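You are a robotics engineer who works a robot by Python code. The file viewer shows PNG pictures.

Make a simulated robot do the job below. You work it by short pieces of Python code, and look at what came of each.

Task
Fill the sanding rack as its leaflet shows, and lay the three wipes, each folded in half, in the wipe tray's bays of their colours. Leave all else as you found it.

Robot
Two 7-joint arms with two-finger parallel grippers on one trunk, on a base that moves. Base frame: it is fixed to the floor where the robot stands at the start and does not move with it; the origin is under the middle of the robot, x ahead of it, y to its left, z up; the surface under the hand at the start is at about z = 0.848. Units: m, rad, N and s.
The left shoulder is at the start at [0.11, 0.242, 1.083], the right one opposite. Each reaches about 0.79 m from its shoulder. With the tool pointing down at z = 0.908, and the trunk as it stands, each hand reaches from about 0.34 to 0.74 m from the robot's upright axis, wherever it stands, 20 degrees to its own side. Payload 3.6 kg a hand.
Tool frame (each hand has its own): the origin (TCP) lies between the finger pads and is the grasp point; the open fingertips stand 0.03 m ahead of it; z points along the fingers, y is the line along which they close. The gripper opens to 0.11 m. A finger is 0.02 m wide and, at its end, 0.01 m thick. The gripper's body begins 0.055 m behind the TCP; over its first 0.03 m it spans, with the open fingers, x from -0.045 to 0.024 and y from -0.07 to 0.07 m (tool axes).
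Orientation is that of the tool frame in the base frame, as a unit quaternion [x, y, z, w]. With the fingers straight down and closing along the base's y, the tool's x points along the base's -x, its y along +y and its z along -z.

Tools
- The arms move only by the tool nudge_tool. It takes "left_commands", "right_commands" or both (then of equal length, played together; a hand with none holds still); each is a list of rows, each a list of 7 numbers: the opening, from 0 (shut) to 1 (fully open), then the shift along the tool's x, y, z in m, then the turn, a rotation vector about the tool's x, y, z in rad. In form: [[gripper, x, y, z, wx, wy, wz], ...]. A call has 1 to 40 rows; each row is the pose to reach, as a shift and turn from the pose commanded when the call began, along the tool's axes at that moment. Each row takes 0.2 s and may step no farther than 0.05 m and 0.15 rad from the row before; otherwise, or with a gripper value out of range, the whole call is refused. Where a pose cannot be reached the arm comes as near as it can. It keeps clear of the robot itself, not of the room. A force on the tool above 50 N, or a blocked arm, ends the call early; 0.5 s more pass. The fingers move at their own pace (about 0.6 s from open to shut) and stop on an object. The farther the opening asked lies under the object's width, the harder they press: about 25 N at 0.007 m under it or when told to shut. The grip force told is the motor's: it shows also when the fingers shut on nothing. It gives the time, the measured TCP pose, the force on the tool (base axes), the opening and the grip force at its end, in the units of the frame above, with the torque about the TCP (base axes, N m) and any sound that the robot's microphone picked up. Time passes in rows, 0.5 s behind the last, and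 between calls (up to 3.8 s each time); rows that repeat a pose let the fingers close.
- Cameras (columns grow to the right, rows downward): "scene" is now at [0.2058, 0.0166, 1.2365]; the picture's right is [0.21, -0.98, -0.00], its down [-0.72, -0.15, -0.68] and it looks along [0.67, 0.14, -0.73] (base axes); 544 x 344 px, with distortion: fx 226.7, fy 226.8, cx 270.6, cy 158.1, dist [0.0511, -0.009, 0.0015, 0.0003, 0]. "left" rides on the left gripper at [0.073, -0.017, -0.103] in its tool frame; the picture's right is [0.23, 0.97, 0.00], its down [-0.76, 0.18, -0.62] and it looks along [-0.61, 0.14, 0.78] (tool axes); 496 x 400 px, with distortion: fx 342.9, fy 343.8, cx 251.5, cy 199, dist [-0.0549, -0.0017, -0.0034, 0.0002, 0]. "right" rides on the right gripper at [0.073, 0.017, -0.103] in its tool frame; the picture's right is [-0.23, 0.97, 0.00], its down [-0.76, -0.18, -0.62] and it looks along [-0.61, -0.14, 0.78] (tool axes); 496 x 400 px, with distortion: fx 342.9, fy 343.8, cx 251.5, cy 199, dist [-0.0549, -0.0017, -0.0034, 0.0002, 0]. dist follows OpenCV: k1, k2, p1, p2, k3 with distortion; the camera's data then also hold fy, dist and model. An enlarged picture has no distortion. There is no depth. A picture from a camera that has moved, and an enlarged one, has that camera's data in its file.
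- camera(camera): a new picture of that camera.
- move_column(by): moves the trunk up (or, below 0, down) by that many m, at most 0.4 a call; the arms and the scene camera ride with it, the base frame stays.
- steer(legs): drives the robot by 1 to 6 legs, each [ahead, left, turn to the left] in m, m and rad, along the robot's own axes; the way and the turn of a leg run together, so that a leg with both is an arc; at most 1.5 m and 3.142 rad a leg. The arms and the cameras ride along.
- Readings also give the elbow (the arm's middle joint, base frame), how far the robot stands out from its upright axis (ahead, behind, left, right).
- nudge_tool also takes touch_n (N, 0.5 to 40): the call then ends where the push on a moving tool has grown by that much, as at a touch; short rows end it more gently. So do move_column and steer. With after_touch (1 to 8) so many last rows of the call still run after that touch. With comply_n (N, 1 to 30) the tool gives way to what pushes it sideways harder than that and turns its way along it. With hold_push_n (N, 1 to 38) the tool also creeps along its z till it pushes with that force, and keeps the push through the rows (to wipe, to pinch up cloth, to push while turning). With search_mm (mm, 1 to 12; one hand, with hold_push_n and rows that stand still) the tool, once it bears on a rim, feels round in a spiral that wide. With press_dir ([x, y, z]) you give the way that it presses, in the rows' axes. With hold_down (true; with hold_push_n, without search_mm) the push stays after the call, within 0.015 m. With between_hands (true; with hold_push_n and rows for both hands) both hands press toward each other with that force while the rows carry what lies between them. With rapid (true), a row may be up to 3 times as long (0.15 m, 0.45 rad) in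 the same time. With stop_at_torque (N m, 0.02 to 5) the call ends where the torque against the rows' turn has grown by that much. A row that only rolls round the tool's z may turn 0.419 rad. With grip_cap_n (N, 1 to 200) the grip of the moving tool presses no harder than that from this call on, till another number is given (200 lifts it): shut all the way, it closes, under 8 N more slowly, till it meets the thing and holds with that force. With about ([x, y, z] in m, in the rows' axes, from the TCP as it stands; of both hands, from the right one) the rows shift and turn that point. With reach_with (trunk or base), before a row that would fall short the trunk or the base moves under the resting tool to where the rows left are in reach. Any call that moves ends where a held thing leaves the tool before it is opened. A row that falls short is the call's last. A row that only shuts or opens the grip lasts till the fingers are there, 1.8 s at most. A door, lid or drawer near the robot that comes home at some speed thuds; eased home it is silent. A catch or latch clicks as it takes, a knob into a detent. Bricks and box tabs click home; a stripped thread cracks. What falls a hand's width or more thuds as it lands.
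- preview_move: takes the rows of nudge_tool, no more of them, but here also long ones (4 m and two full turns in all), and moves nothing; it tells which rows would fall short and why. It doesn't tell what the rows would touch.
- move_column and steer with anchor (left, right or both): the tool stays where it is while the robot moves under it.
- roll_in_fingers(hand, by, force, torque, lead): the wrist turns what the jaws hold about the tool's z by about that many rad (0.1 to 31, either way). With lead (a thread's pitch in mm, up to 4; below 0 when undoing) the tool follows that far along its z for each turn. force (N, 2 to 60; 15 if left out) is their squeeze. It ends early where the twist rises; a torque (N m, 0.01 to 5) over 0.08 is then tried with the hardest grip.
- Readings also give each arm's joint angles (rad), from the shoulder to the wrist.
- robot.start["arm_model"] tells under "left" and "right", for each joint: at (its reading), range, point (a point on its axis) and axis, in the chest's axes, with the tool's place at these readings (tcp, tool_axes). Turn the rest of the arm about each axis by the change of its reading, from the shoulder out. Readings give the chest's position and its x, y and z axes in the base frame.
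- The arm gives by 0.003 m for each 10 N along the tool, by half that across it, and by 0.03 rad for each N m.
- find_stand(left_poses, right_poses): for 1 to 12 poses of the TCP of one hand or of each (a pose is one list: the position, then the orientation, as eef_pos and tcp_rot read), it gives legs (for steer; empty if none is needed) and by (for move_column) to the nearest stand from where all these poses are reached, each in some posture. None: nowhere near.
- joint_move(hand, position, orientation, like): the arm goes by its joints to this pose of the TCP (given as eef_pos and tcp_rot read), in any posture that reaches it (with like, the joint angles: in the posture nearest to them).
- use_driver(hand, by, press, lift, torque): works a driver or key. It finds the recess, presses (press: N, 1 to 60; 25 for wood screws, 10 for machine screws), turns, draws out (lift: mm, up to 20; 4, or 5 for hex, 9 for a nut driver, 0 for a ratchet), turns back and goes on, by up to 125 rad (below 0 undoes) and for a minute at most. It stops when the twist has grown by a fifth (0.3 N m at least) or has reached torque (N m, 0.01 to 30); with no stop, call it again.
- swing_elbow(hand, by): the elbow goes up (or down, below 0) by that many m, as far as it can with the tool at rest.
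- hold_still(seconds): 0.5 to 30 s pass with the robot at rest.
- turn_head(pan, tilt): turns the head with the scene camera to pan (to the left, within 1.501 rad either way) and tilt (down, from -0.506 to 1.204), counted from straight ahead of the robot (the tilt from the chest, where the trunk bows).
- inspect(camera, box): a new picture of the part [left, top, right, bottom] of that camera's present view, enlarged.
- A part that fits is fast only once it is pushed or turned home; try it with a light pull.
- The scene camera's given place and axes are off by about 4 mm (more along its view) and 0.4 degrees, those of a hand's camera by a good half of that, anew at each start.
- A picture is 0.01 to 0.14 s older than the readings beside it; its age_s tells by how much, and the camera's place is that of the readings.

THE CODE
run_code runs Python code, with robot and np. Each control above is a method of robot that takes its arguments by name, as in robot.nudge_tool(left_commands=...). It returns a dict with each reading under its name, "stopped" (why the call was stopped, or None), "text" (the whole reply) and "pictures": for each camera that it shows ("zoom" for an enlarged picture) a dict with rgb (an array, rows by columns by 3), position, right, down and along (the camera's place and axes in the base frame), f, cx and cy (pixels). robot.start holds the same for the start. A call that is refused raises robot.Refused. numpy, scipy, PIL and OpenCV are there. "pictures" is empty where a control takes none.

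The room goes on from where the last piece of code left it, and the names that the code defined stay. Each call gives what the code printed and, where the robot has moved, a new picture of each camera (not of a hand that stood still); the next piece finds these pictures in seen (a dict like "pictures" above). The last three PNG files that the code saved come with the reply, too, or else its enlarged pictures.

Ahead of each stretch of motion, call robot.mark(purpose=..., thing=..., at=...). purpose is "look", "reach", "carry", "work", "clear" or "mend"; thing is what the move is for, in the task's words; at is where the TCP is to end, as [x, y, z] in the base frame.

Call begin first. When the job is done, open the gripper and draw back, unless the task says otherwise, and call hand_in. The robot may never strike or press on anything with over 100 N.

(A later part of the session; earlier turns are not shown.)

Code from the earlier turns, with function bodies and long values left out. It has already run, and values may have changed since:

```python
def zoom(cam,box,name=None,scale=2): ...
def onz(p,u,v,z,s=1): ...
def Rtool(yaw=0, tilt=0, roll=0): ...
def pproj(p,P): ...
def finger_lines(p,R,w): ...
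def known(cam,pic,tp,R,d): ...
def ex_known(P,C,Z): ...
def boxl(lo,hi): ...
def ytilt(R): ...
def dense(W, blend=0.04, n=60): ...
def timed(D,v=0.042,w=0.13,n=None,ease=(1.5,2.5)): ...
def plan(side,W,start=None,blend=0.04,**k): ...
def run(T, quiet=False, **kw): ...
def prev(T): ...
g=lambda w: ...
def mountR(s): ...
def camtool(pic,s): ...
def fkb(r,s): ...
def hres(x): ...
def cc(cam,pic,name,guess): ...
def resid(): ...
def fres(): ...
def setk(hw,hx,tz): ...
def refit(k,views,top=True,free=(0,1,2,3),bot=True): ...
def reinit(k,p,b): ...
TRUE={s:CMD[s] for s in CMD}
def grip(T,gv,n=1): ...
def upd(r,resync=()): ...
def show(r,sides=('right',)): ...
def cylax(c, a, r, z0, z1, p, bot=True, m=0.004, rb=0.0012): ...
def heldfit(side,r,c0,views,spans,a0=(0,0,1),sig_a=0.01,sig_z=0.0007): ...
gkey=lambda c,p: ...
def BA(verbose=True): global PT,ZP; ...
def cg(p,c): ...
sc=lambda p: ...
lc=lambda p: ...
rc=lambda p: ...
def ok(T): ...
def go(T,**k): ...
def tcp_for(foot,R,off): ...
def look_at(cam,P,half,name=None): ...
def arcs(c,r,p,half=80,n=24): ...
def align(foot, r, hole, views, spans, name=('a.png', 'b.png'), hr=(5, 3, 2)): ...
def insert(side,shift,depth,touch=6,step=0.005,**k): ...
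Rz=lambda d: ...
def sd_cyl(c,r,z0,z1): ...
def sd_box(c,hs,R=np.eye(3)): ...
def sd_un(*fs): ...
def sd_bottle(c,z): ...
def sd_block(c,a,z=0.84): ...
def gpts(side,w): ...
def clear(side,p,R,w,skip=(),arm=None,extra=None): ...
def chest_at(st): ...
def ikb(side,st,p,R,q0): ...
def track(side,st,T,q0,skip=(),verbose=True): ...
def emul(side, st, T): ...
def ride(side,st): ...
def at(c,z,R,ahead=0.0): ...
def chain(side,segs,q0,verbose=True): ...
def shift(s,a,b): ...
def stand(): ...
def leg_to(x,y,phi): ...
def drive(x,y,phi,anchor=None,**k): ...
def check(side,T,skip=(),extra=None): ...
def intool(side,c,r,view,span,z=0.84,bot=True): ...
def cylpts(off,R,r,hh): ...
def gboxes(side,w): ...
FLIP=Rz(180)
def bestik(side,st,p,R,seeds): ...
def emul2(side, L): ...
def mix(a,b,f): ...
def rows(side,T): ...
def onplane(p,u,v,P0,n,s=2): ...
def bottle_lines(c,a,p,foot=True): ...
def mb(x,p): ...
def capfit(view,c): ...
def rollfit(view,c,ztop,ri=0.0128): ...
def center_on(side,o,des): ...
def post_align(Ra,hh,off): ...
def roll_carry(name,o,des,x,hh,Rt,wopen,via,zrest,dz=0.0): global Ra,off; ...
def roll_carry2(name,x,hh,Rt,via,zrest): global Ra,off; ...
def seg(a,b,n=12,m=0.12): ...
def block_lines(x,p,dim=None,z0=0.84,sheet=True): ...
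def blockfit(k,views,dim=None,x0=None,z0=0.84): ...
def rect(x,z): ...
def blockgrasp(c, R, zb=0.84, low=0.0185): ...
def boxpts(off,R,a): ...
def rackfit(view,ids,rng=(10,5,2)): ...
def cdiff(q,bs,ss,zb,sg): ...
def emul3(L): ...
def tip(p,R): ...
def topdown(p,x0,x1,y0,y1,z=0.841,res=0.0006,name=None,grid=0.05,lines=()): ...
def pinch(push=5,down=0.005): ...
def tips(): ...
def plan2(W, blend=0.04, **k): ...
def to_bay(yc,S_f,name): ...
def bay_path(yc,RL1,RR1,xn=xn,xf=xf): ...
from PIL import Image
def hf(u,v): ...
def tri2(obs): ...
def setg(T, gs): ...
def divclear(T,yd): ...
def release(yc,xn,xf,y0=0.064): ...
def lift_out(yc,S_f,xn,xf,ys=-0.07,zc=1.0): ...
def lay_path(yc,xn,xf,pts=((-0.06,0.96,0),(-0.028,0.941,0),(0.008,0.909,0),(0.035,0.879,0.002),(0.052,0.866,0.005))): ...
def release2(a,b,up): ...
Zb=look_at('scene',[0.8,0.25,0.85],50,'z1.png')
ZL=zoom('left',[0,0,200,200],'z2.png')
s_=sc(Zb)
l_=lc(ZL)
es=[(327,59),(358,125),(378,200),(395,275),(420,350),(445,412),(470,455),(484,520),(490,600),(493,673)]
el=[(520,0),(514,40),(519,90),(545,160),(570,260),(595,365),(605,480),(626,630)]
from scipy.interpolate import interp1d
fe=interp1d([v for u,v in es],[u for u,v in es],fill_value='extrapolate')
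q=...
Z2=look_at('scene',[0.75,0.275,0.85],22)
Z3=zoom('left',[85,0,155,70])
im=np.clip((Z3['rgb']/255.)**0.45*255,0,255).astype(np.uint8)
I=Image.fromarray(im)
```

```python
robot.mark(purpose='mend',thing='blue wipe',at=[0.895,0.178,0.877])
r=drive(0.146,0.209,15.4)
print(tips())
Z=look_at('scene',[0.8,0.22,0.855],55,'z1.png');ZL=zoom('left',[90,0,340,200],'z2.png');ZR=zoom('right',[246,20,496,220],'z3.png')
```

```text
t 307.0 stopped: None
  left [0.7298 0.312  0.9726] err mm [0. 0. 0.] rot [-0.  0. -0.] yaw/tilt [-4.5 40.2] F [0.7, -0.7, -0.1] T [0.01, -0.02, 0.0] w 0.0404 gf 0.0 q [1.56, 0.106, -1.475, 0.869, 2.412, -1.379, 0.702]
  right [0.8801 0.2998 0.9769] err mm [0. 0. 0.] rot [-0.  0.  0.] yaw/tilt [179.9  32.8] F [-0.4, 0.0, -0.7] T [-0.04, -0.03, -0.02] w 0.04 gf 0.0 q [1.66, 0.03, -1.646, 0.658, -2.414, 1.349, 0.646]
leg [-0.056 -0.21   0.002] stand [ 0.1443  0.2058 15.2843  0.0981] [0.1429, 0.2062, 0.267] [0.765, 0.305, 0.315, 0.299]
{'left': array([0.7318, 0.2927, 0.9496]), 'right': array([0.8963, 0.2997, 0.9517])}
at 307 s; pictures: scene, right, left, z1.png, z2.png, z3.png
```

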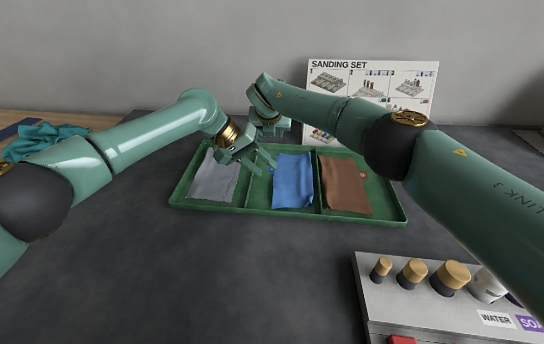

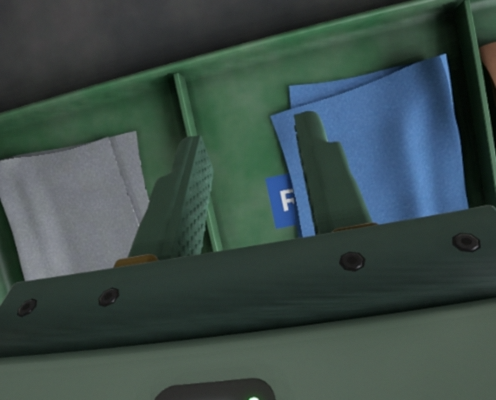

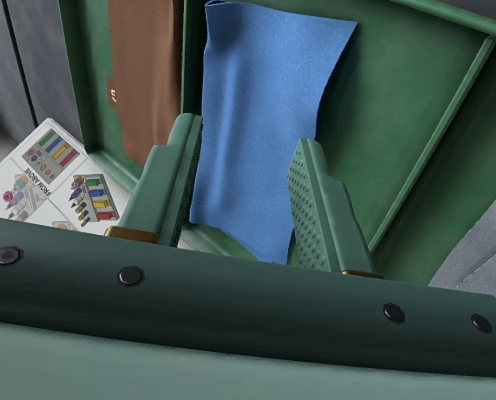

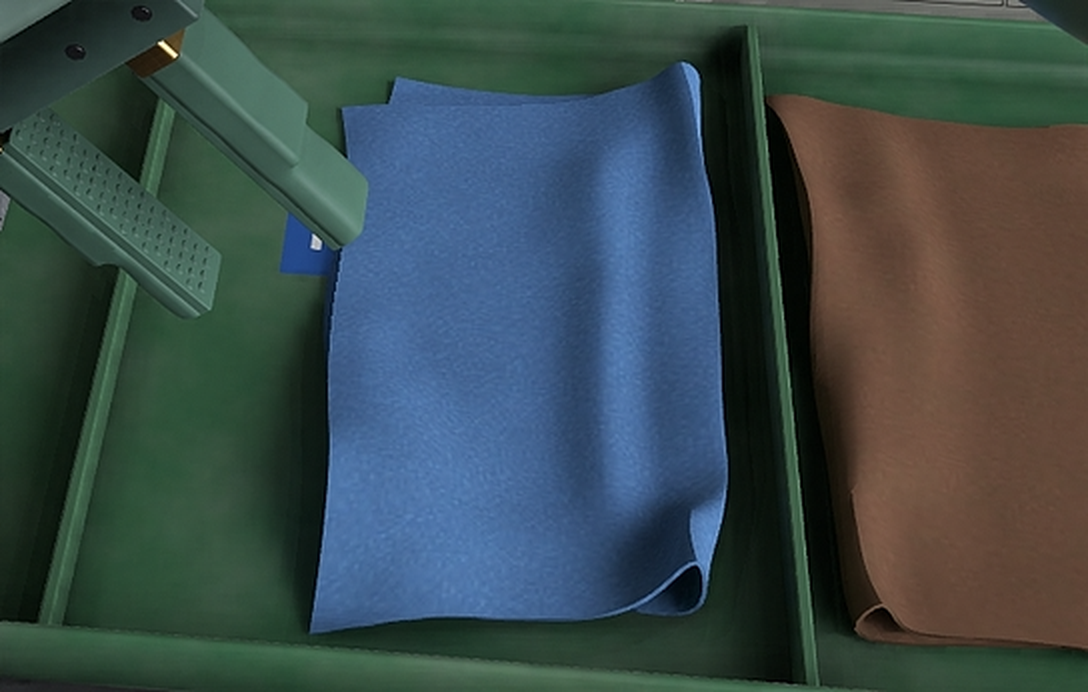

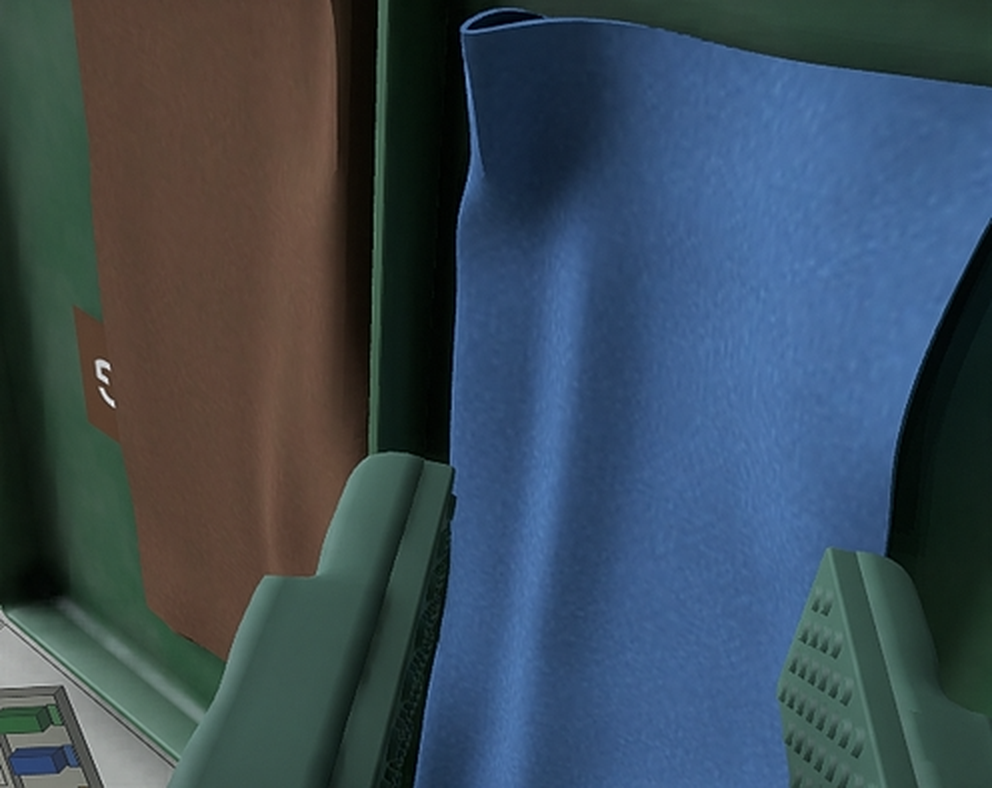

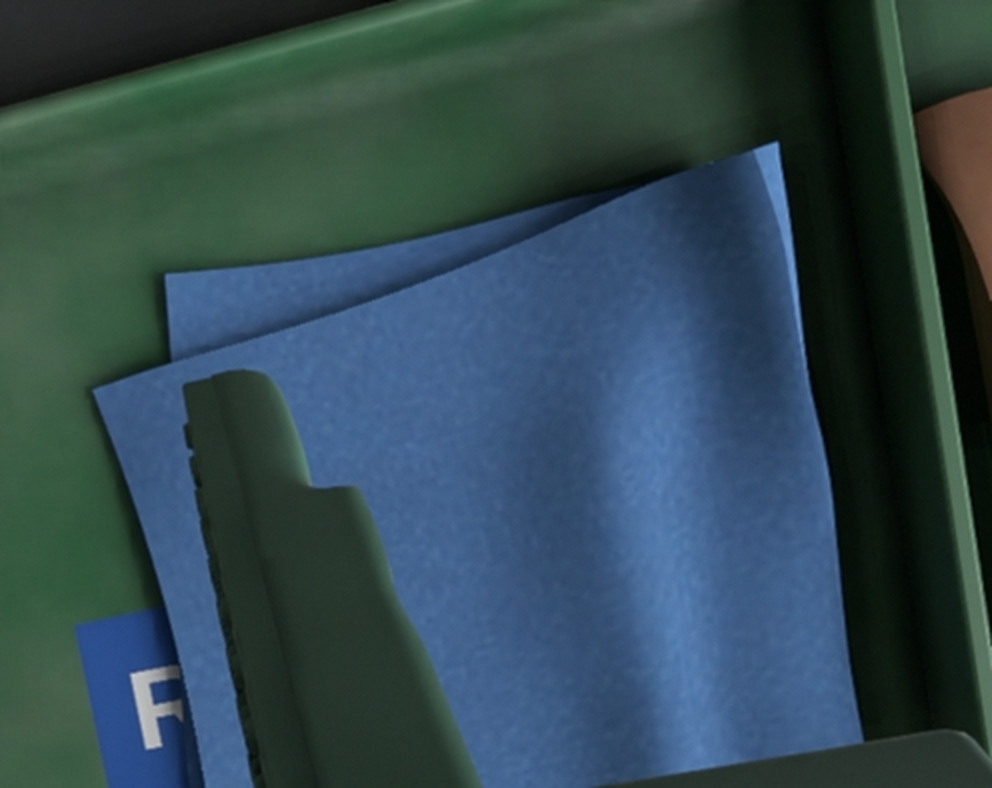

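```python
s_=sc(Z);l_=lc(ZL);r_=rc(ZR)
print('A near',tri2([(s_,696,563),(l_,464,33)]));print('A fade',tri2([(s_,691,511),(l_,484,175)]));print('S',tri2([(s_,727,480),(l_,459,215)]))
print('A far',tri2([(s_,683,63),(r_,755,151)]));print('S far',tri2([(s_,700,75),(r_,778,142)]));print('fade far',tri2([(s_,697,160),(r_,795,290)]))
print('top far corner',tri2([(s_,343,107),(r_,93,390)]),'bottom far corner',tri2([(s_,397,78),(r_,166,274)]))
for u,v in((778,142),(800,330),(825,450),(860,735)): print('S line',onz(r_,u,v,0.85,2).round(3))
for u,v in((868,0),(900,230),(985,730)): print('div',onz(r_,u,v,0.862,2).round(3))
for u,v in((797,600),(775,350),(748,30)): print('div s',onz(s_,u,v,0.862,2).round(3))
for u,v in((706,600),(720,530),(727,480),(718,280),(712,200)): print('S s',onz(s_,u,v,0.85,2).round(3))
print([ (np.round(a,3),np.round(b,3)) for a,b in gboxes('left',0.022)[:5]])
```

```text
A near (array([0.7122, 0.1764, 0.8659]), [0.4, 0.4])
A fade (array([0.7378, 0.1764, 0.8576]), [0.5, 0.5])
S (array([0.7507, 0.1663, 0.8552]), [1.2, 1.2])
A far (array([0.9343, 0.1765, 0.8647]), [0.6, 0.6])
S far (array([0.9362, 0.1699, 0.8585]), [0.6, 0.6])
fade far (array([0.9115, 0.1667, 0.8424]), [3.8, 3.8])
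top far corner (array([0.9218, 0.2941, 0.8434]), [0.1, 0.1]) bottom far corner (array([0.9407, 0.2762, 0.8432]), [0.4, 0.4])
S line [0.938 0.166 0.85 ]
S line [0.905 0.166 0.85 ]
S line [0.882 0.165 0.85 ]
S line [0.829 0.166 0.85 ]
div [0.955 0.154 0.862]
div [0.917 0.154 0.862]
div [0.829 0.151 0.862]
div s [0.705 0.149 0.862]
div s [0.8   0.151 0.862]
div s [0.959 0.153 0.862]
S s [0.712 0.172 0.85 ]
S s [0.738 0.168 0.85 ]
S s [0.757 0.165 0.85 ]
S s [0.841 0.166 0.85 ]
S s [0.88  0.167 0.85 ]
[(array([-0.01 , -0.022,  0.004]), array([ 0.01 , -0.011,  0.03 ])), (array([-0.01 , -0.027, -0.055]), array([ 0.01 , -0.011,  0.004])), (array([-0.01 ,  0.011,  0.004]), array([0.01 , 0.022, 0.03 ])), (array([-0.01 ,  0.011, -0.055]), array([0.01 , 0.027, 0.004])), (array([-0.045, -0.07 , -0.085]), array([ 0.024,  0.07 , -0.055]))]
at 307 s; pictures: none, as the robot has not moved
```

```python
RL2=Rtool(0,27,0);RR2=Rtool(0,36,0)@FLIP
pl_,pr_=(0.736,0.179),(0.916,0.181)
T=plan2([([*pl_,0.905],RL2,[*pr_,0.905],RR2,0.02),([*pl_,0.874],RL2,[*pr_,0.874],RR2)],v=0.025,w=0.1,ease=(2,4))
T=setg(T,lambda i:0.021)
print(divclear(T,0.152))
S_now=tuple(stand()[:3])
print(emul3([(S_now,tip([pl_[0]+dx,y,z],RL2),tip([pr_[0]+dx,y,z],RR2)) for dx,y,z in((0,0.18,0.9),(0,0.178,0.85),(-0.008,0.18,0.99),(-0.008,0.25,0.92),(-0.008,0.292,0.864),(-0.02,0.3,0.95))]))
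robot.mark(purpose='mend',thing='blue wipe',at=list(tip([*pr_,0.853],RR2)[0]))
r=go(T)
ZL=zoom('left',[170,30,330,160],'z2.png');ZR=zoom('right',[170,30,330,160],'z3.png');Z=look_at('scene',[0.76,0.18,0.865],35,'z1.png')
```

```text
{'left': (np.float64(7.1), np.float64(0.8695)), 'right': (np.float64(7.2), np.float64(0.8681))}
every row is in reach
t 310.0 stopped: None
  left [0.7225 0.1821 0.901 ] err mm [0.2 3.1 0.3] rot [-1. -2. -0.] yaw/tilt [-0.  27.1] F [-0.8, -0.9, 0.0] T [0.0, 0.01, 0.02] w 0.0212 gf 0.1 q [1.663, -0.396, -1.97, 0.866, 1.653, -1.196, 1.496]
  right [0.8997 0.1822 0.8996] err mm [1.4 1.2 1.3] rot [ 1. -0. -2.] yaw/tilt [179.9  36. ] F [0.2, -0.5, -0.1] T [0.01, 0.0, -0.06] w 0.0212 gf 0.0 q [1.522, 0.38, -1.663, 0.976, -2.522, 1.148, 0.808]
  * left joints allow a turn about the tool's z of [2.793, -1.396]
  * right joints allow a turn about the tool's z of [2.443, -4.014]
at 310 s; pictures: scene, right, left, z2.png, z3.png, z1.png
```

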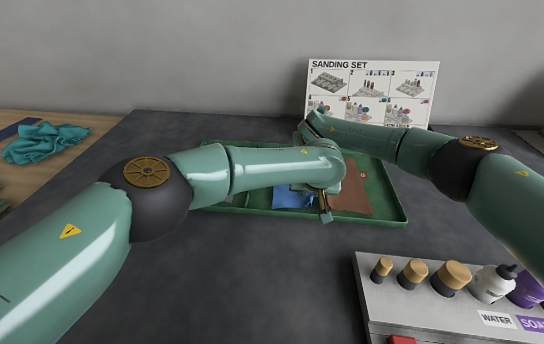

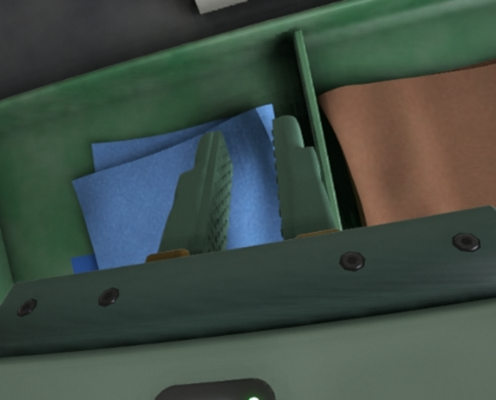

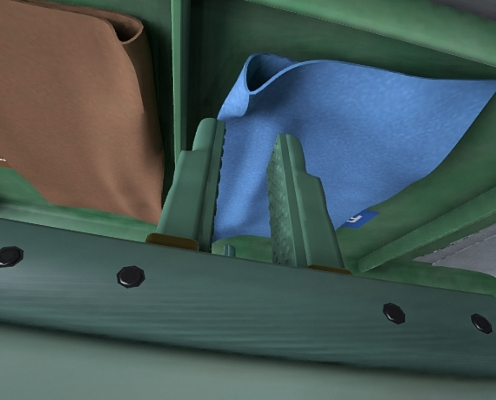

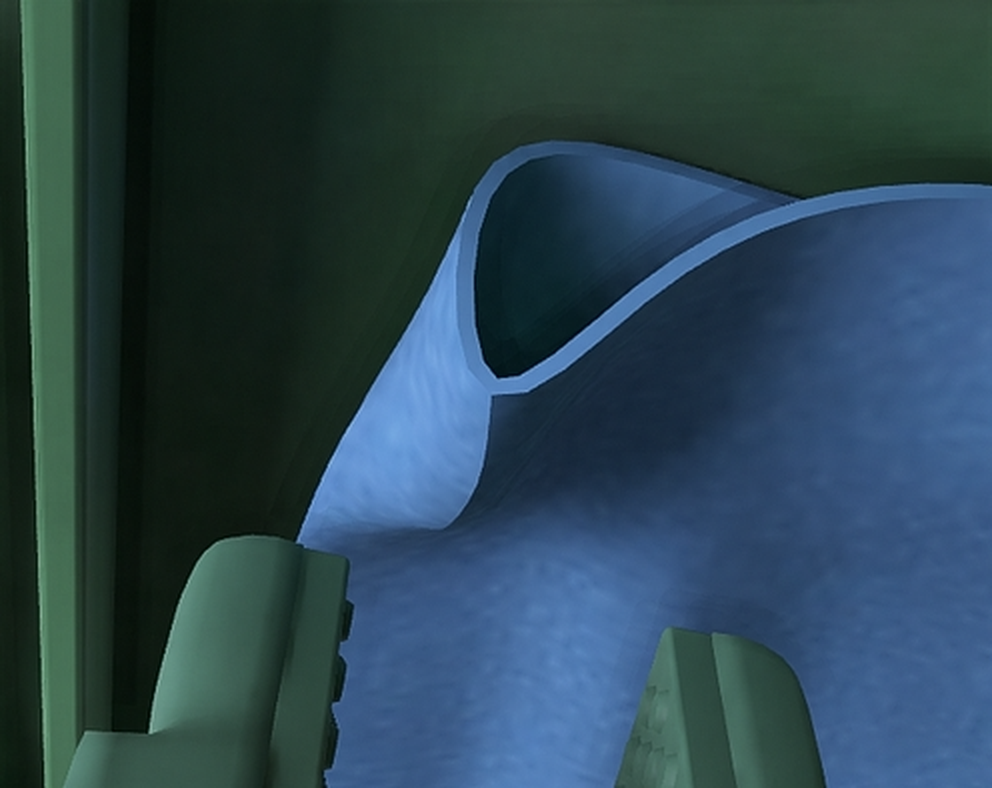

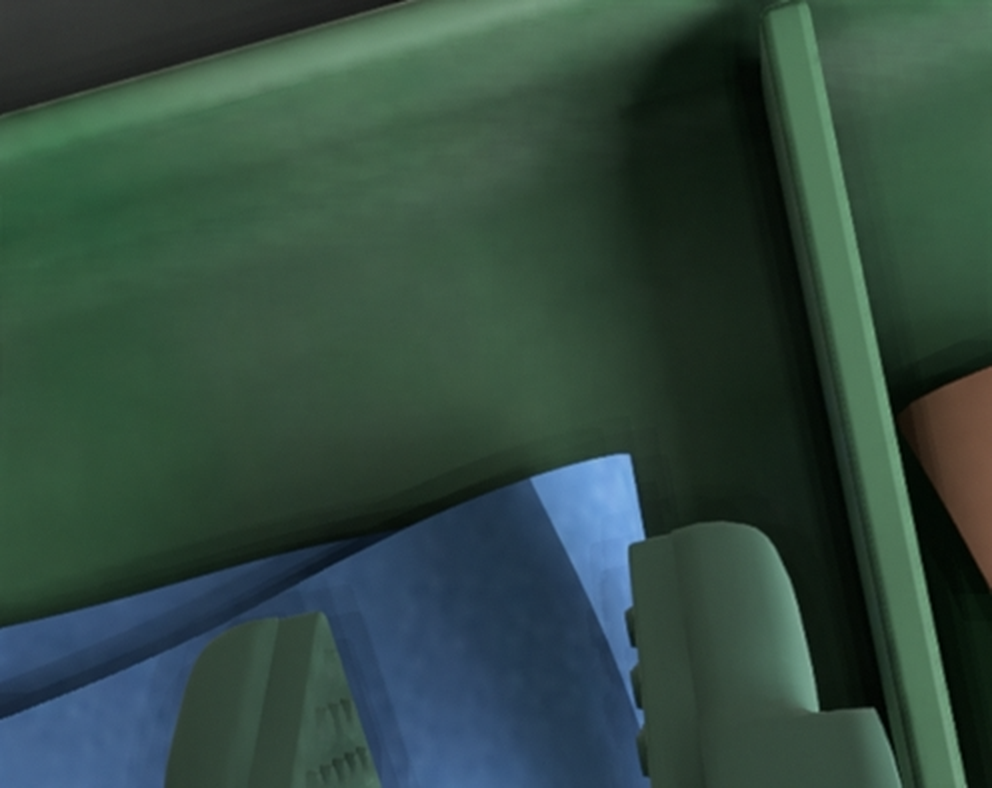

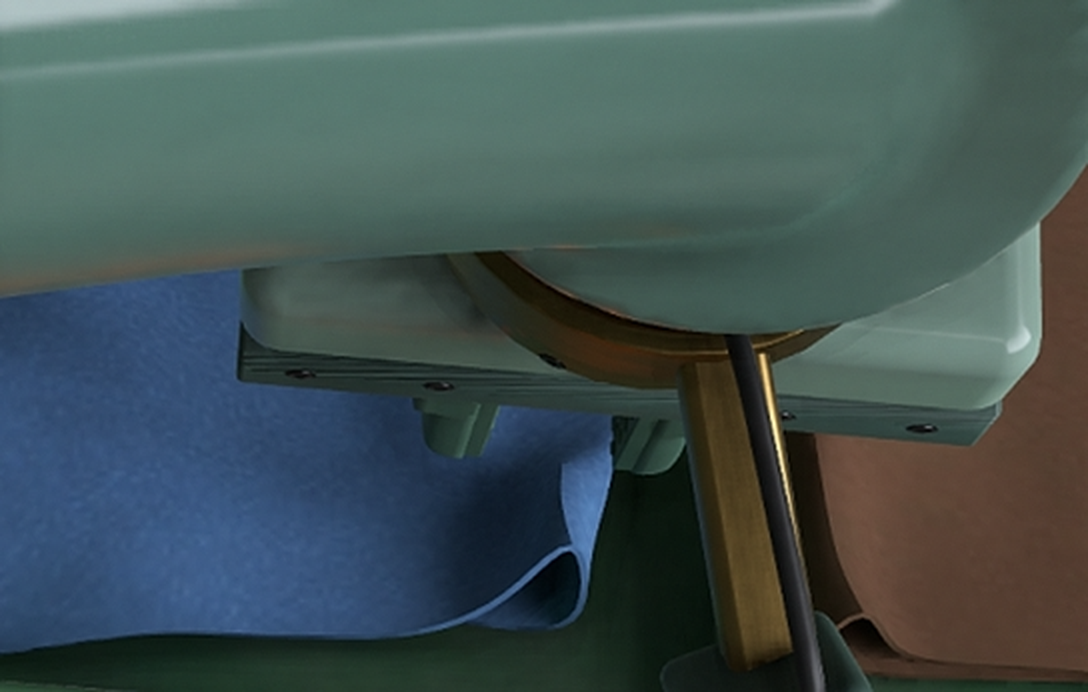

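```python
l_=lc(ZL);r_=rc(ZR);s_=sc(Z)
print('A0',tri2([(s_,571,547),(l_,497,385)]),'A1',tri2([(s_,563,465),(l_,447,527)]))
for u,v,z in((470,200,.851),(380,370,.851),(300,540,.851)): print('S',onz(l_,u,v,z,2).round(4))
for u,v in((72,100),(80,600)): print('div edge L',onz(l_,u,v,0.862,2).round(4))
for u,v,z in((531,478,.865),(590,600,.862),(640,725,.859),(628,455,.856)): print('A far',onz(r_,u,v,z,2).round(4))
for u,v in((770,60),(905,700)): print('div edge R',onz(r_,u,v,0.862,2).round(4))
for s in ('left','right'): print(s,(TRUE[s][0]+TRUE[s][1][:,2]*0.03).round(4))
```

```text
A0 (array([0.7092, 0.1769, 0.8687]), [0.5, 0.5]) A1 (array([0.7346, 0.1771, 0.8602]), [0.7, 0.7])
S [0.7115 0.174  0.851 ]
S [0.7293 0.1706 0.851 ]
S [0.7514 0.1671 0.851 ]
div edge L [0.7007 0.1495 0.862 ]
div edge L [0.7504 0.1508 0.862 ]
A far [0.9353 0.1781 0.865 ]
A far [0.9253 0.1755 0.862 ]
A far [0.9148 0.1735 0.859 ]
A far [0.9374 0.1705 0.856 ]
div edge R [0.964  0.1536 0.862 ]
div edge R [0.9123 0.1522 0.862 ]
left [0.7362 0.1821 0.8743]
right [0.9174 0.1821 0.8753]
at 310 s; pictures: none, as the robot has not moved
```

```python
T=plan2([([0.737,0.177,0.856],RL2,[0.918,0.1768,0.857],RR2)],v=0.008,ease=(1,2))
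print(divclear(T,0.149),len(T['left']))
robot.mark(purpose='mend',thing='blue wipe',at=list(T['right'][-1][0]))
r=go(T,touch_n=4)
if not r['stopped']:
    r=pinch(push=4,down=0.002)
print(tips())
ZL=zoom('left',[170,30,330,160],'z2.png');ZR=zoom('right',[170,30,330,160],'z3.png')
```

```text
{'left': (np.float64(4.0), np.float64(0.8515)), 'right': (np.float64(3.8), np.float64(0.8511))} 4
t 311.4 stopped: None
  left [0.7245 0.1786 0.883 ] err mm [1.2 1.6 0.3] rot [-2. -3. -2.] yaw/tilt [-0.1 27.2] F [-0.6, 0.8, -0.2] T [-0.03, 0.03, -0.01] w 0.0212 gf 0.0 q [1.588, -0.41, -1.929, 0.81, 1.58, -1.204, 1.473]
  right [0.9007 0.177  0.88  ] err mm [ 0.3  0.2 -1.2] rot [ 3. -0. -3.] yaw/tilt [179.8  36. ] F [-0.4, 0.3, 0.3] T [0.01, 0.04, -0.01] w 0.0212 gf 0.0 q [1.491, 0.374, -1.658, 0.944, -2.525, 1.11, 0.817]
  * left joints allow a turn about the tool's z of [2.793, -1.571]
  * right joints allow a turn about the tool's z of [2.443, -4.014]
t 317.6 stopped: None
  left [0.7262 0.1777 0.8768] err mm [0. 0. 0.] rot [-0.  0.  0.] yaw/tilt [-0.  27.2] F [-0.4, -0.5, 3.2] T [0.01, -0.02, 0.01] w 0.003 gf 9.0 q [1.559, -0.428, -1.923, 0.754, 1.564, -1.19, 1.436]
  right [0.9034 0.1789 0.8763] err mm [0. 0. 0.] rot [-0. -0.  0.] yaw/tilt [179.9  36.2] F [-0.6, 0.2, 4.8] T [0.02, -0.05, -0.01] w 0.0023 gf 25.0 q [1.477, 0.358, -1.649, 0.902, -2.519, 1.084, 0.805]
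  * left_mean force [0.02, 0.19, 3.68]
  * right_mean force [-0.51, -0.14, 3.79]
  * left joints allow a turn about the tool's z of [2.793, -1.571]
  * right joints allow a turn about the tool's z of [2.443, -4.014]
{'left': array([0.7399, 0.1776, 0.8501]), 'right': array([0.9211, 0.179 , 0.8521])}
at 318 s; pictures: scene, right, left, z2.png, z3.png
```

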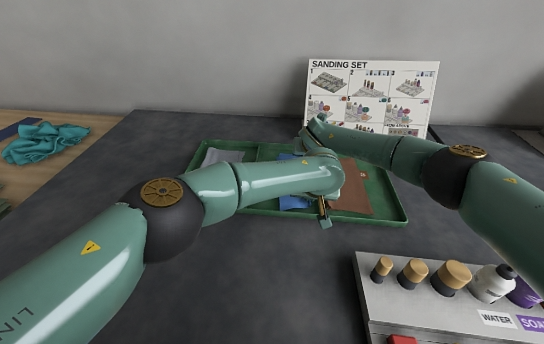

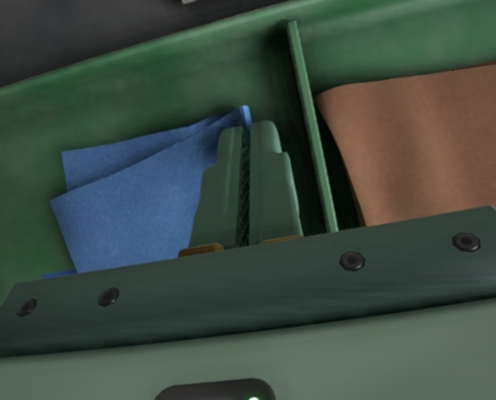

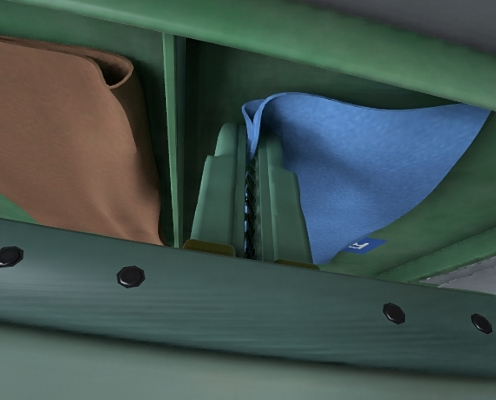

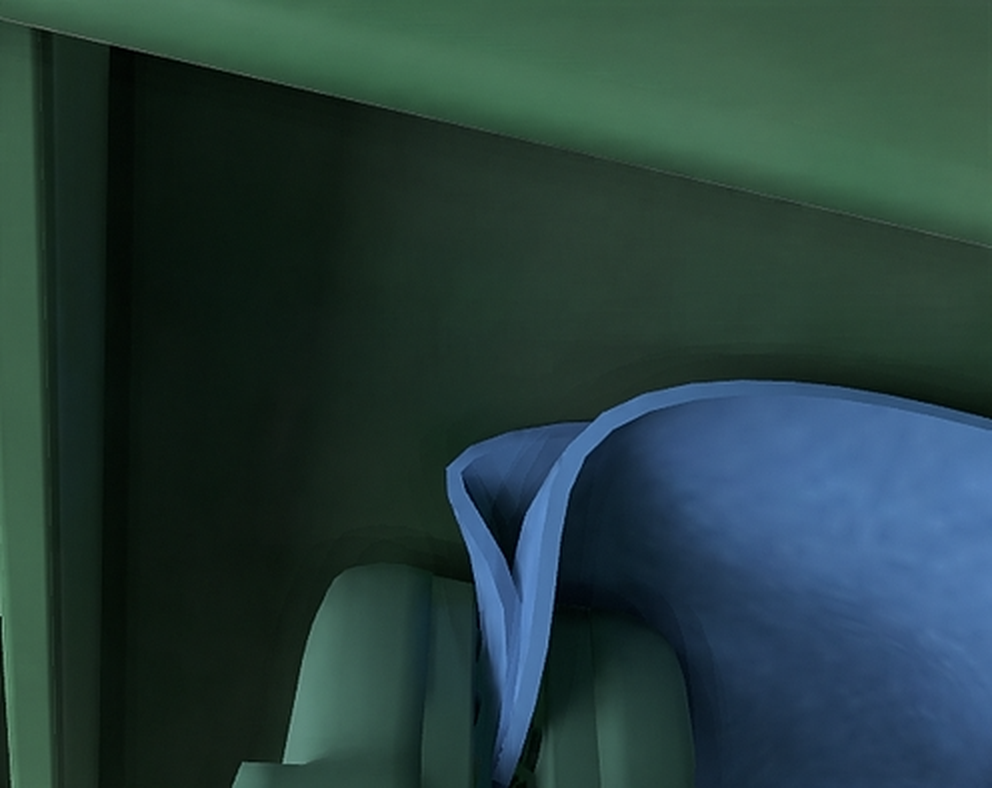

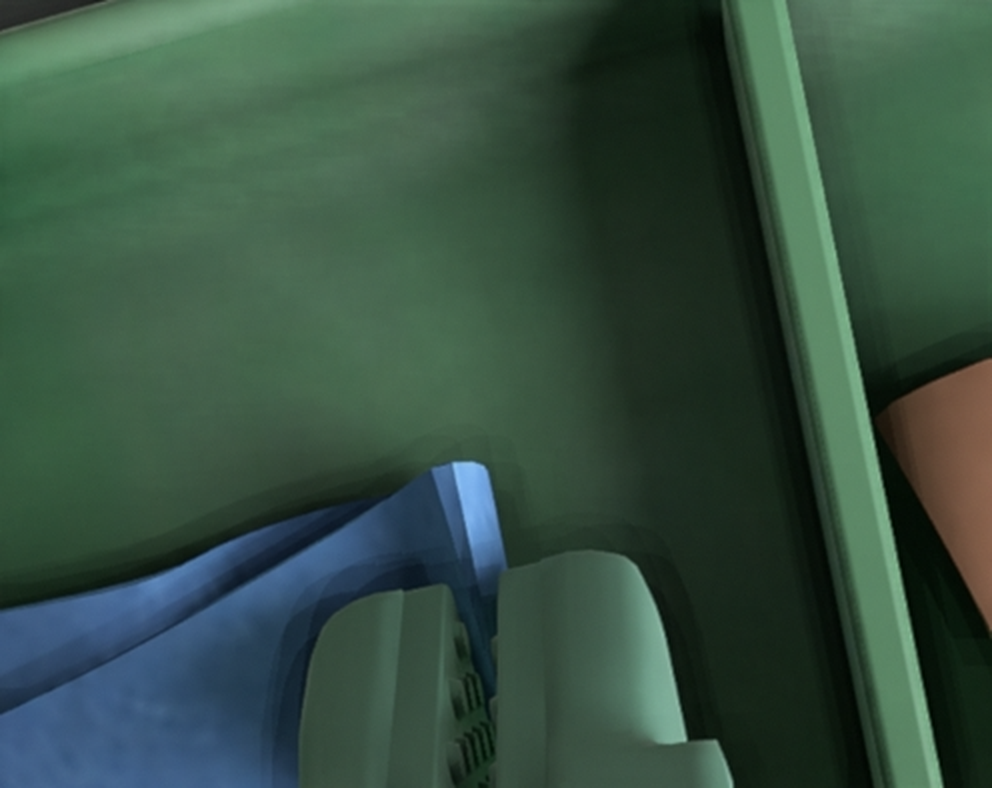

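```python
xa,xb=0.731,0.9115
T=plan2([([0.738,0.185,0.90],RL2,[0.919,0.186,0.902],RR2,0.02),([xa,0.184,0.984],RL2,[xb,0.184,0.986],RR2)],v=0.018,ease=(3,4))
robot.mark(purpose='mend',thing='blue wipe',at=list(T['right'][-1][0]))
r=go(T)
Z=look_at('scene',[0.76,0.19,0.90],50,'z1.png');ZL=zoom('left',[120,0,380,210],'z2.png');ZR=zoom('right',[170,30,330,160],'z3.png')
```

```text
t 320.3 stopped: None
  left [0.7173 0.1844 1.008 ] err mm [-0.1  0.4 -2.7] rot [-3. -1. -1.] yaw/tilt [-0.  27.1] F [0.3, -0.1, -0.4] T [-0.02, 0.0, -0.01] w 0.0031 gf 8.8 q [1.723, -0.298, -1.59, 1.021, 1.632, -1.581, 1.574]
  right [0.8946 0.1847 1.008 ] err mm [ 0.8  0.7 -2.3] rot [-4.  6.  0.] yaw/tilt [-180.    35.7] F [0.5, 0.0, -0.7] T [-0.01, 0.02, -0.01] w 0.0022 gf 25.3 q [1.73, 0.44, -1.663, 1.117, -2.457, 1.37, 0.689]
  * left joints allow a turn about the tool's z of [2.793, -1.396]
  * right joints allow a turn about the tool's z of [2.443, -3.84]
at 322 s; pictures: scene, right, left, z1.png, z2.png, z3.png
```

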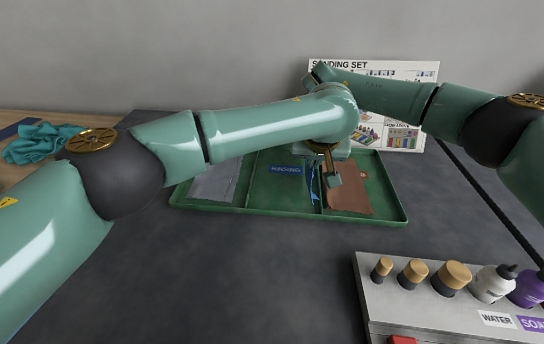

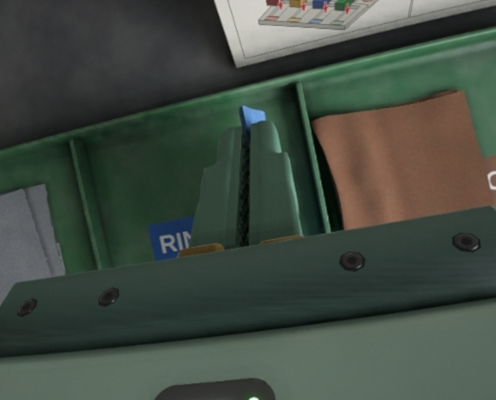

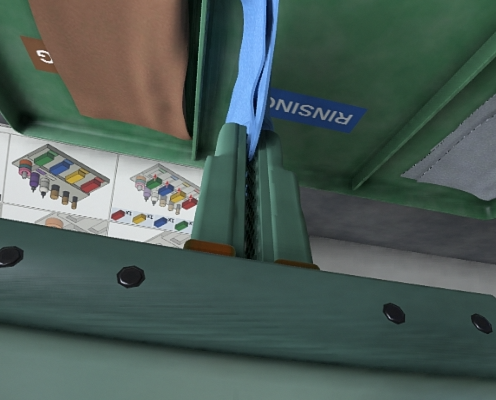

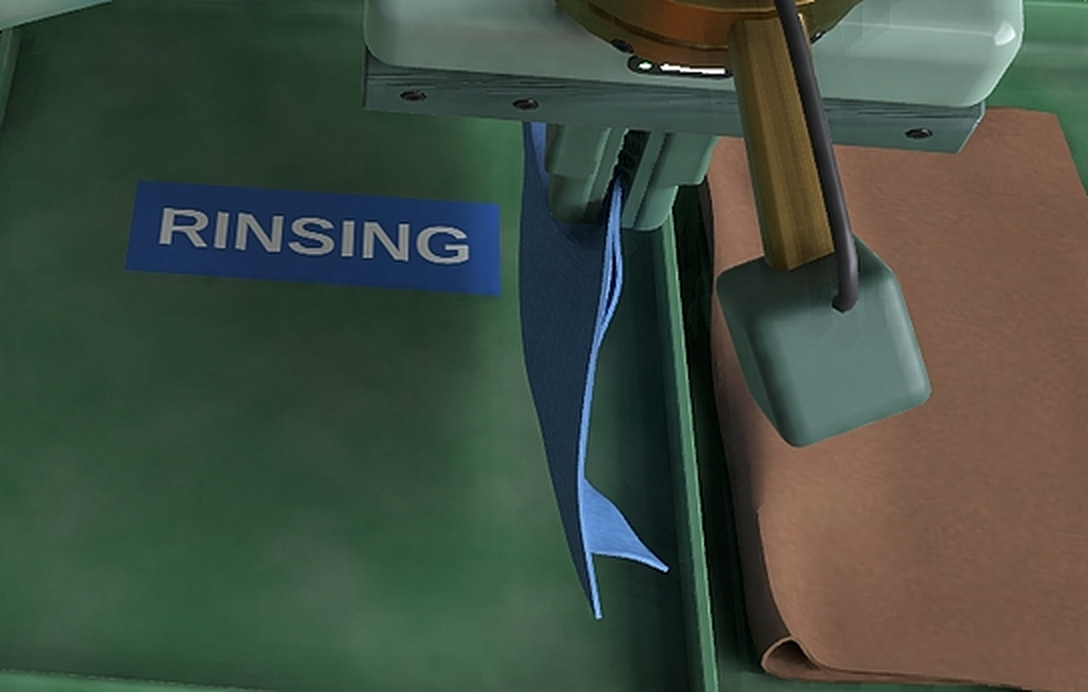

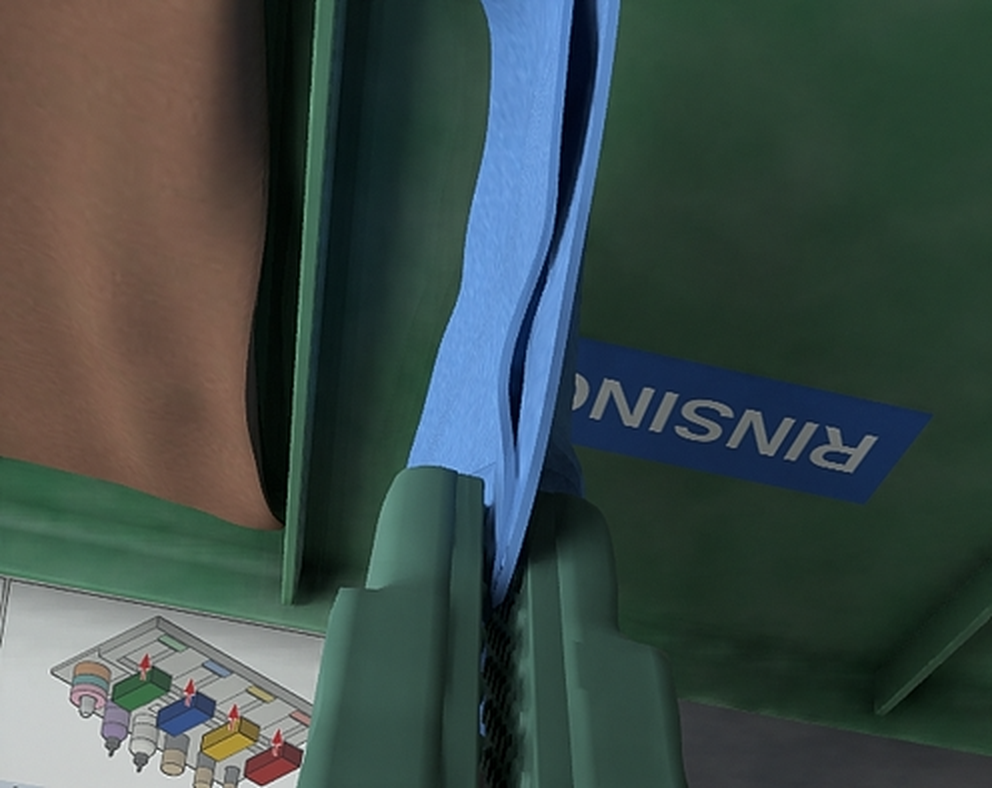

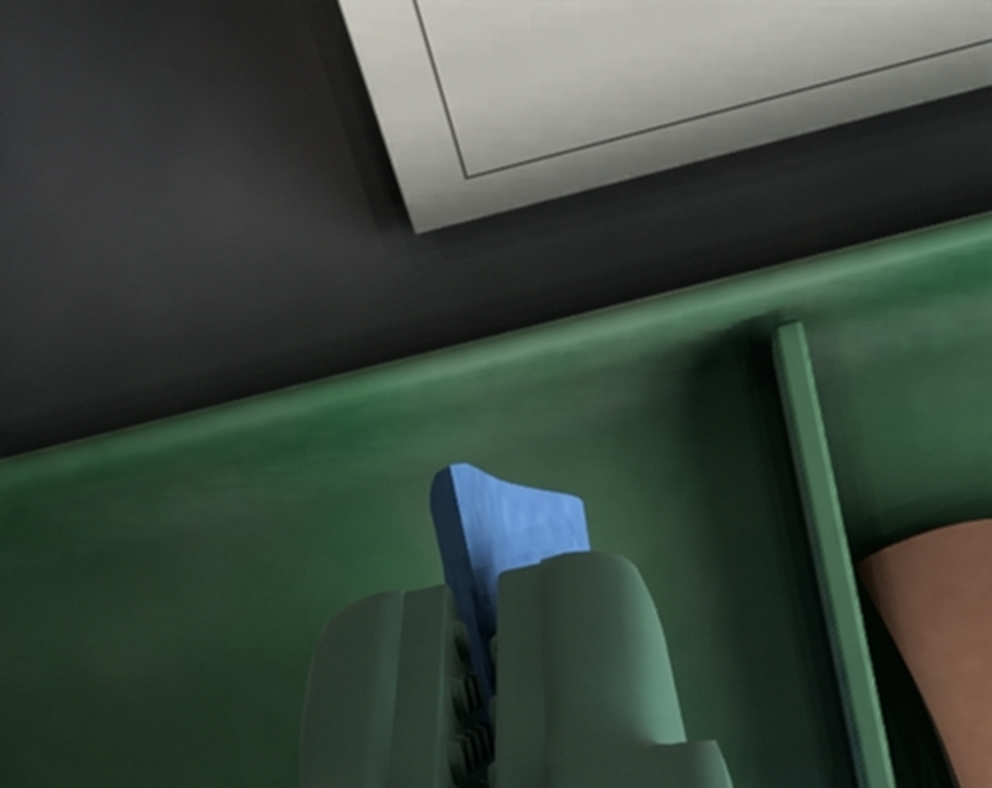

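```python
s_=sc(Z)
for z in (0.865,0.875,0.885,0.895): print(z,onz(s_,599,618,z,2).round(3),onz(s_,668,570,z,2).round(3),onz(s_,592,553,z,2).round(3))
print(s_['position'])
r=robot.camera(camera='scene'); print(r['text'][:100])
ZL=zoom('left',[200,0,320,97],'z2.png')
```

```text
0.865 [0.704 0.173 0.865] [0.722 0.156 0.865] [0.725 0.175 0.865]
0.875 [0.696 0.175 0.875] [0.713 0.158 0.875] [0.716 0.176 0.875]
0.885 [0.688 0.176 0.885] [0.704 0.159 0.885] [0.708 0.177 0.885]
0.895 [0.68  0.177 0.895] [0.696 0.161 0.895] [0.699 0.179 0.895]
[0.3097 0.2389 1.3488]
taken
at 322 s; pictures: z2.png
```

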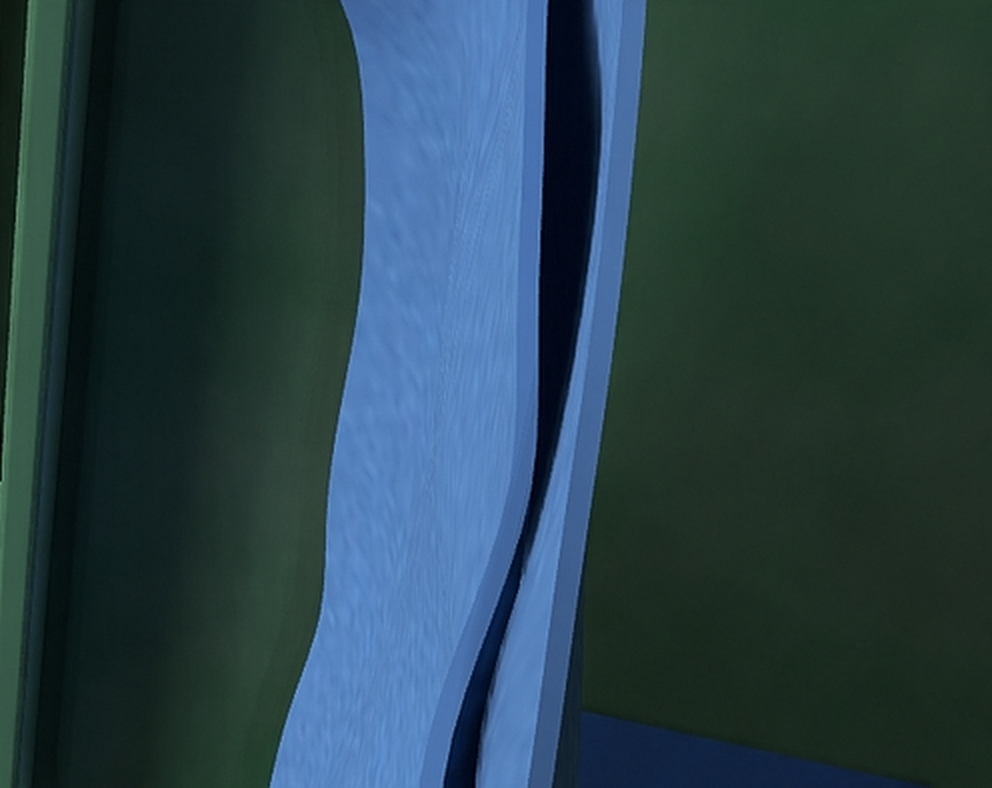

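```python
pr=robot.camera(camera='right')['pictures']['right'];r0=rc(pr);p0,R0=TRUE['right']
def moved(p,dp):
    q=dict(p);q['position']=np.array(p['position'])+dp;return q
for nm,tcp,pts in(('before',[0.8997,0.1822,0.8996],((73,180),(92,143))),('after',[0.9034,0.1789,0.8763],((51,200),(61,151)))):
    q=moved(r0,np.array(tcp)-p0);print(nm,[onz(q,u,v,0.846).round(4) for u,v in pts])
```

```text
before [array([0.9214, 0.2934, 0.846 ]), array([0.94  , 0.2766, 0.846 ])]
after [array([0.9144, 0.2889, 0.846 ]), array([0.9381, 0.2774, 0.846 ])]
at 322 s; pictures: none, as the robot has not moved
```

```python
def pairW(L,sp=0.179,RLf=None):
    W=[]
    for xl,yl,zl,yr,zr,yaw in L:
        dx=np.sqrt(sp**2-(yl-yr)**2-(zl-zr+0.002)**2)
        W.append(([xl,yl,zl],Rtool(yaw,27,0),[xl+dx,yr,zr],Rtool(yaw*0.3,36,0)@FLIP,0.02))
    return W
L1=[(0.731,0.30,0.993,0.28,0.995,-4),(0.733,0.395,0.993,0.322,0.995,-12),(0.733,0.394,0.973,0.322,0.977,-12)]
L2=[(0.733,0.35,0.951,0.308,0.957,-8),(0.733,0.297,0.915,0.278,0.925,-3),(0.734,0.256,0.881,0.246,0.886,0),(0.735,0.232,0.869,0.228,0.872,0),(0.735,0.212,0.866,0.211,0.867,0)]
T=plan2(pairW(L1+L2),v=0.02,w=0.08)
print(len(T['left']));print(robot.preview_move(left_commands=rows('left',T['left']),right_commands=rows('right',T['right']))['text'])
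print(divclear(T,0.351))
```

```text
25
every row is in reach
{'left': (np.float64(59.1), np.float64(0.8615)), 'right': (np.float64(71.3), np.float64(0.8611))}
at 322 s; pictures: scene
```

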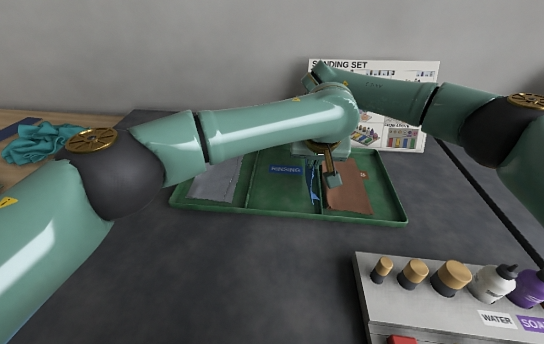

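```python
T=plan2(pairW(L1),v=0.022,w=0.08,ease=(3,4))
robot.mark(purpose='mend',thing='blue wipe',at=list(T['left'][-1][0]))
r=go(T)
Z=look_at('scene',[0.76,0.36,0.89],55,'z1.png')
```

```text
t 325.1 stopped: None
  left [0.7205 0.3972 0.999 ] err mm [ 0.9  0.4 -0.7] rot [-2.  3.  4.] yaw/tilt [-11.8  26.9] F [0.7, 0.2, 0.4] T [0.02, 0.01, 0.06] w 0.0031 gf 8.3 q [1.649, 0.339, -1.515, 1.461, 1.63, -1.45, 1.108]
  right [0.8796 0.3233 0.9977] err mm [ 0.3  0.2 -3.6] rot [-9.  2.  5.] yaw/tilt [176.7  35.9] F [-0.9, 0.4, -0.1] T [0.0, 0.03, 0.0] w 0.0022 gf 25.4 q [1.686, -0.089, -1.662, 0.517, -2.442, 1.365, 0.675]
  * left joints allow a turn about the tool's z of [3.316, -1.92]
  * right joints allow a turn about the tool's z of [2.443, -3.665]
at 326 s; pictures: scene, right, left, z1.png
```

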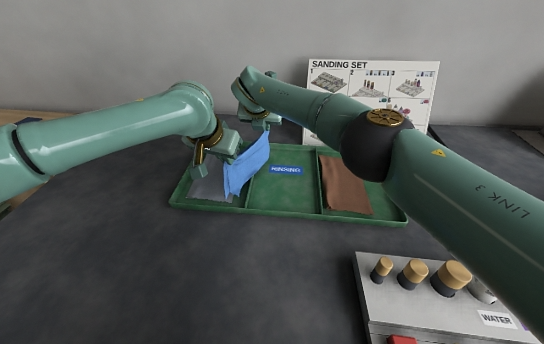

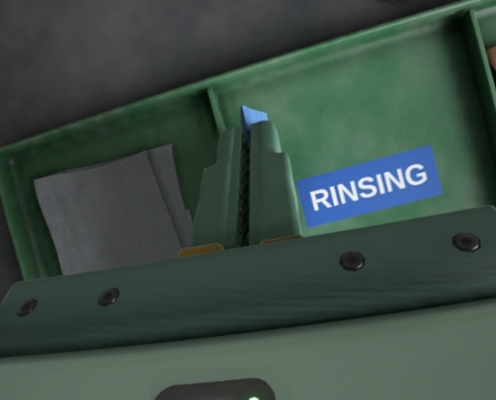

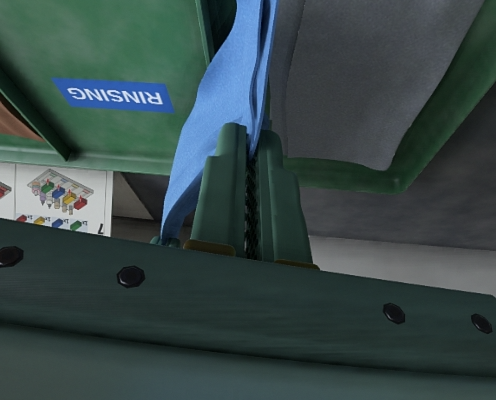

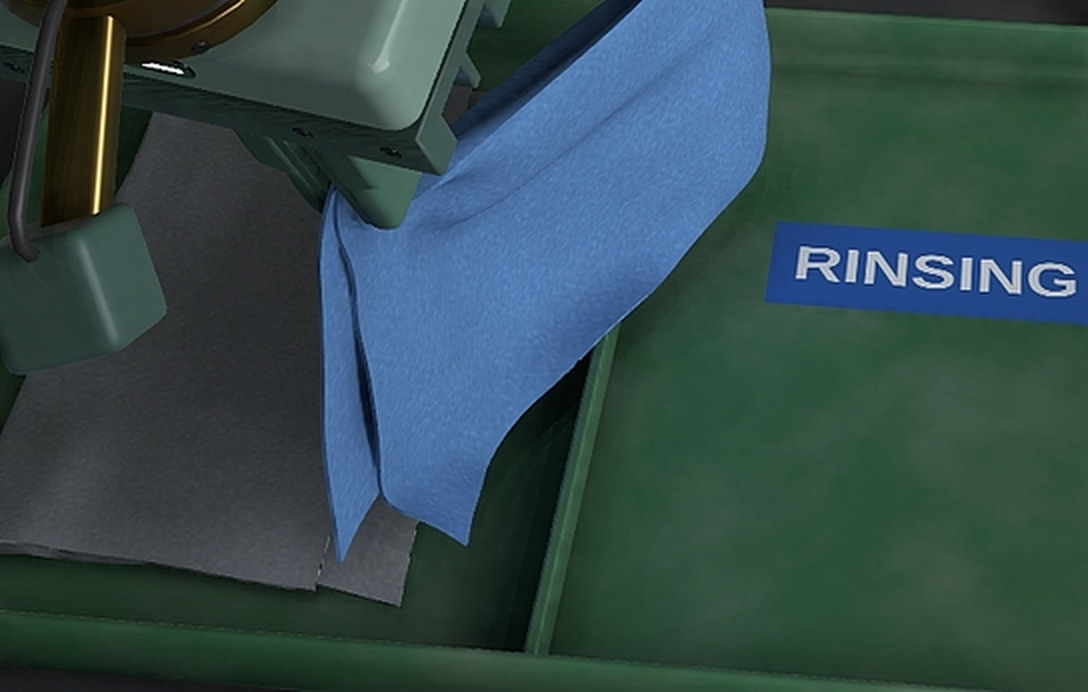

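```python
T=plan2(pairW(L2[:4]),v=0.013,w=0.08,ease=(2,3))
robot.mark(purpose='mend',thing='blue wipe',at=list(T['left'][-1][0]))
r=go(T)
Z=look_at('scene',[0.76,0.30,0.86],50,'z1.png')
```

```text
t 329.6 stopped: None
  left [0.7216 0.2328 0.8942] err mm [ 0.2  0.8 -1.5] rot [ 4. -1. -0.] yaw/tilt [-0.  27.1] F [-0.2, -0.6, 0.0] T [0.04, -0.01, -0.02] w 0.0031 gf 8.3 q [1.506, -0.178, -1.677, 1.068, 1.386, -1.398, 1.517]
  right [0.8969 0.2276 0.8935] err mm [ 0.5 -0.4 -2.8] rot [-6.  4. -1.] yaw/tilt [179.9  35.8] F [0.6, -0.6, 0.5] T [0.04, 0.0, 0.0] w 0.0022 gf 24.7 q [1.522, 0.229, -1.674, 0.817, -2.499, 1.152, 0.796]
  * left joints allow a turn about the tool's z of [2.793, -1.571]
  * right joints allow a turn about the tool's z of [2.269, -4.014]
at 330 s; pictures: scene, right, left, z1.png
```

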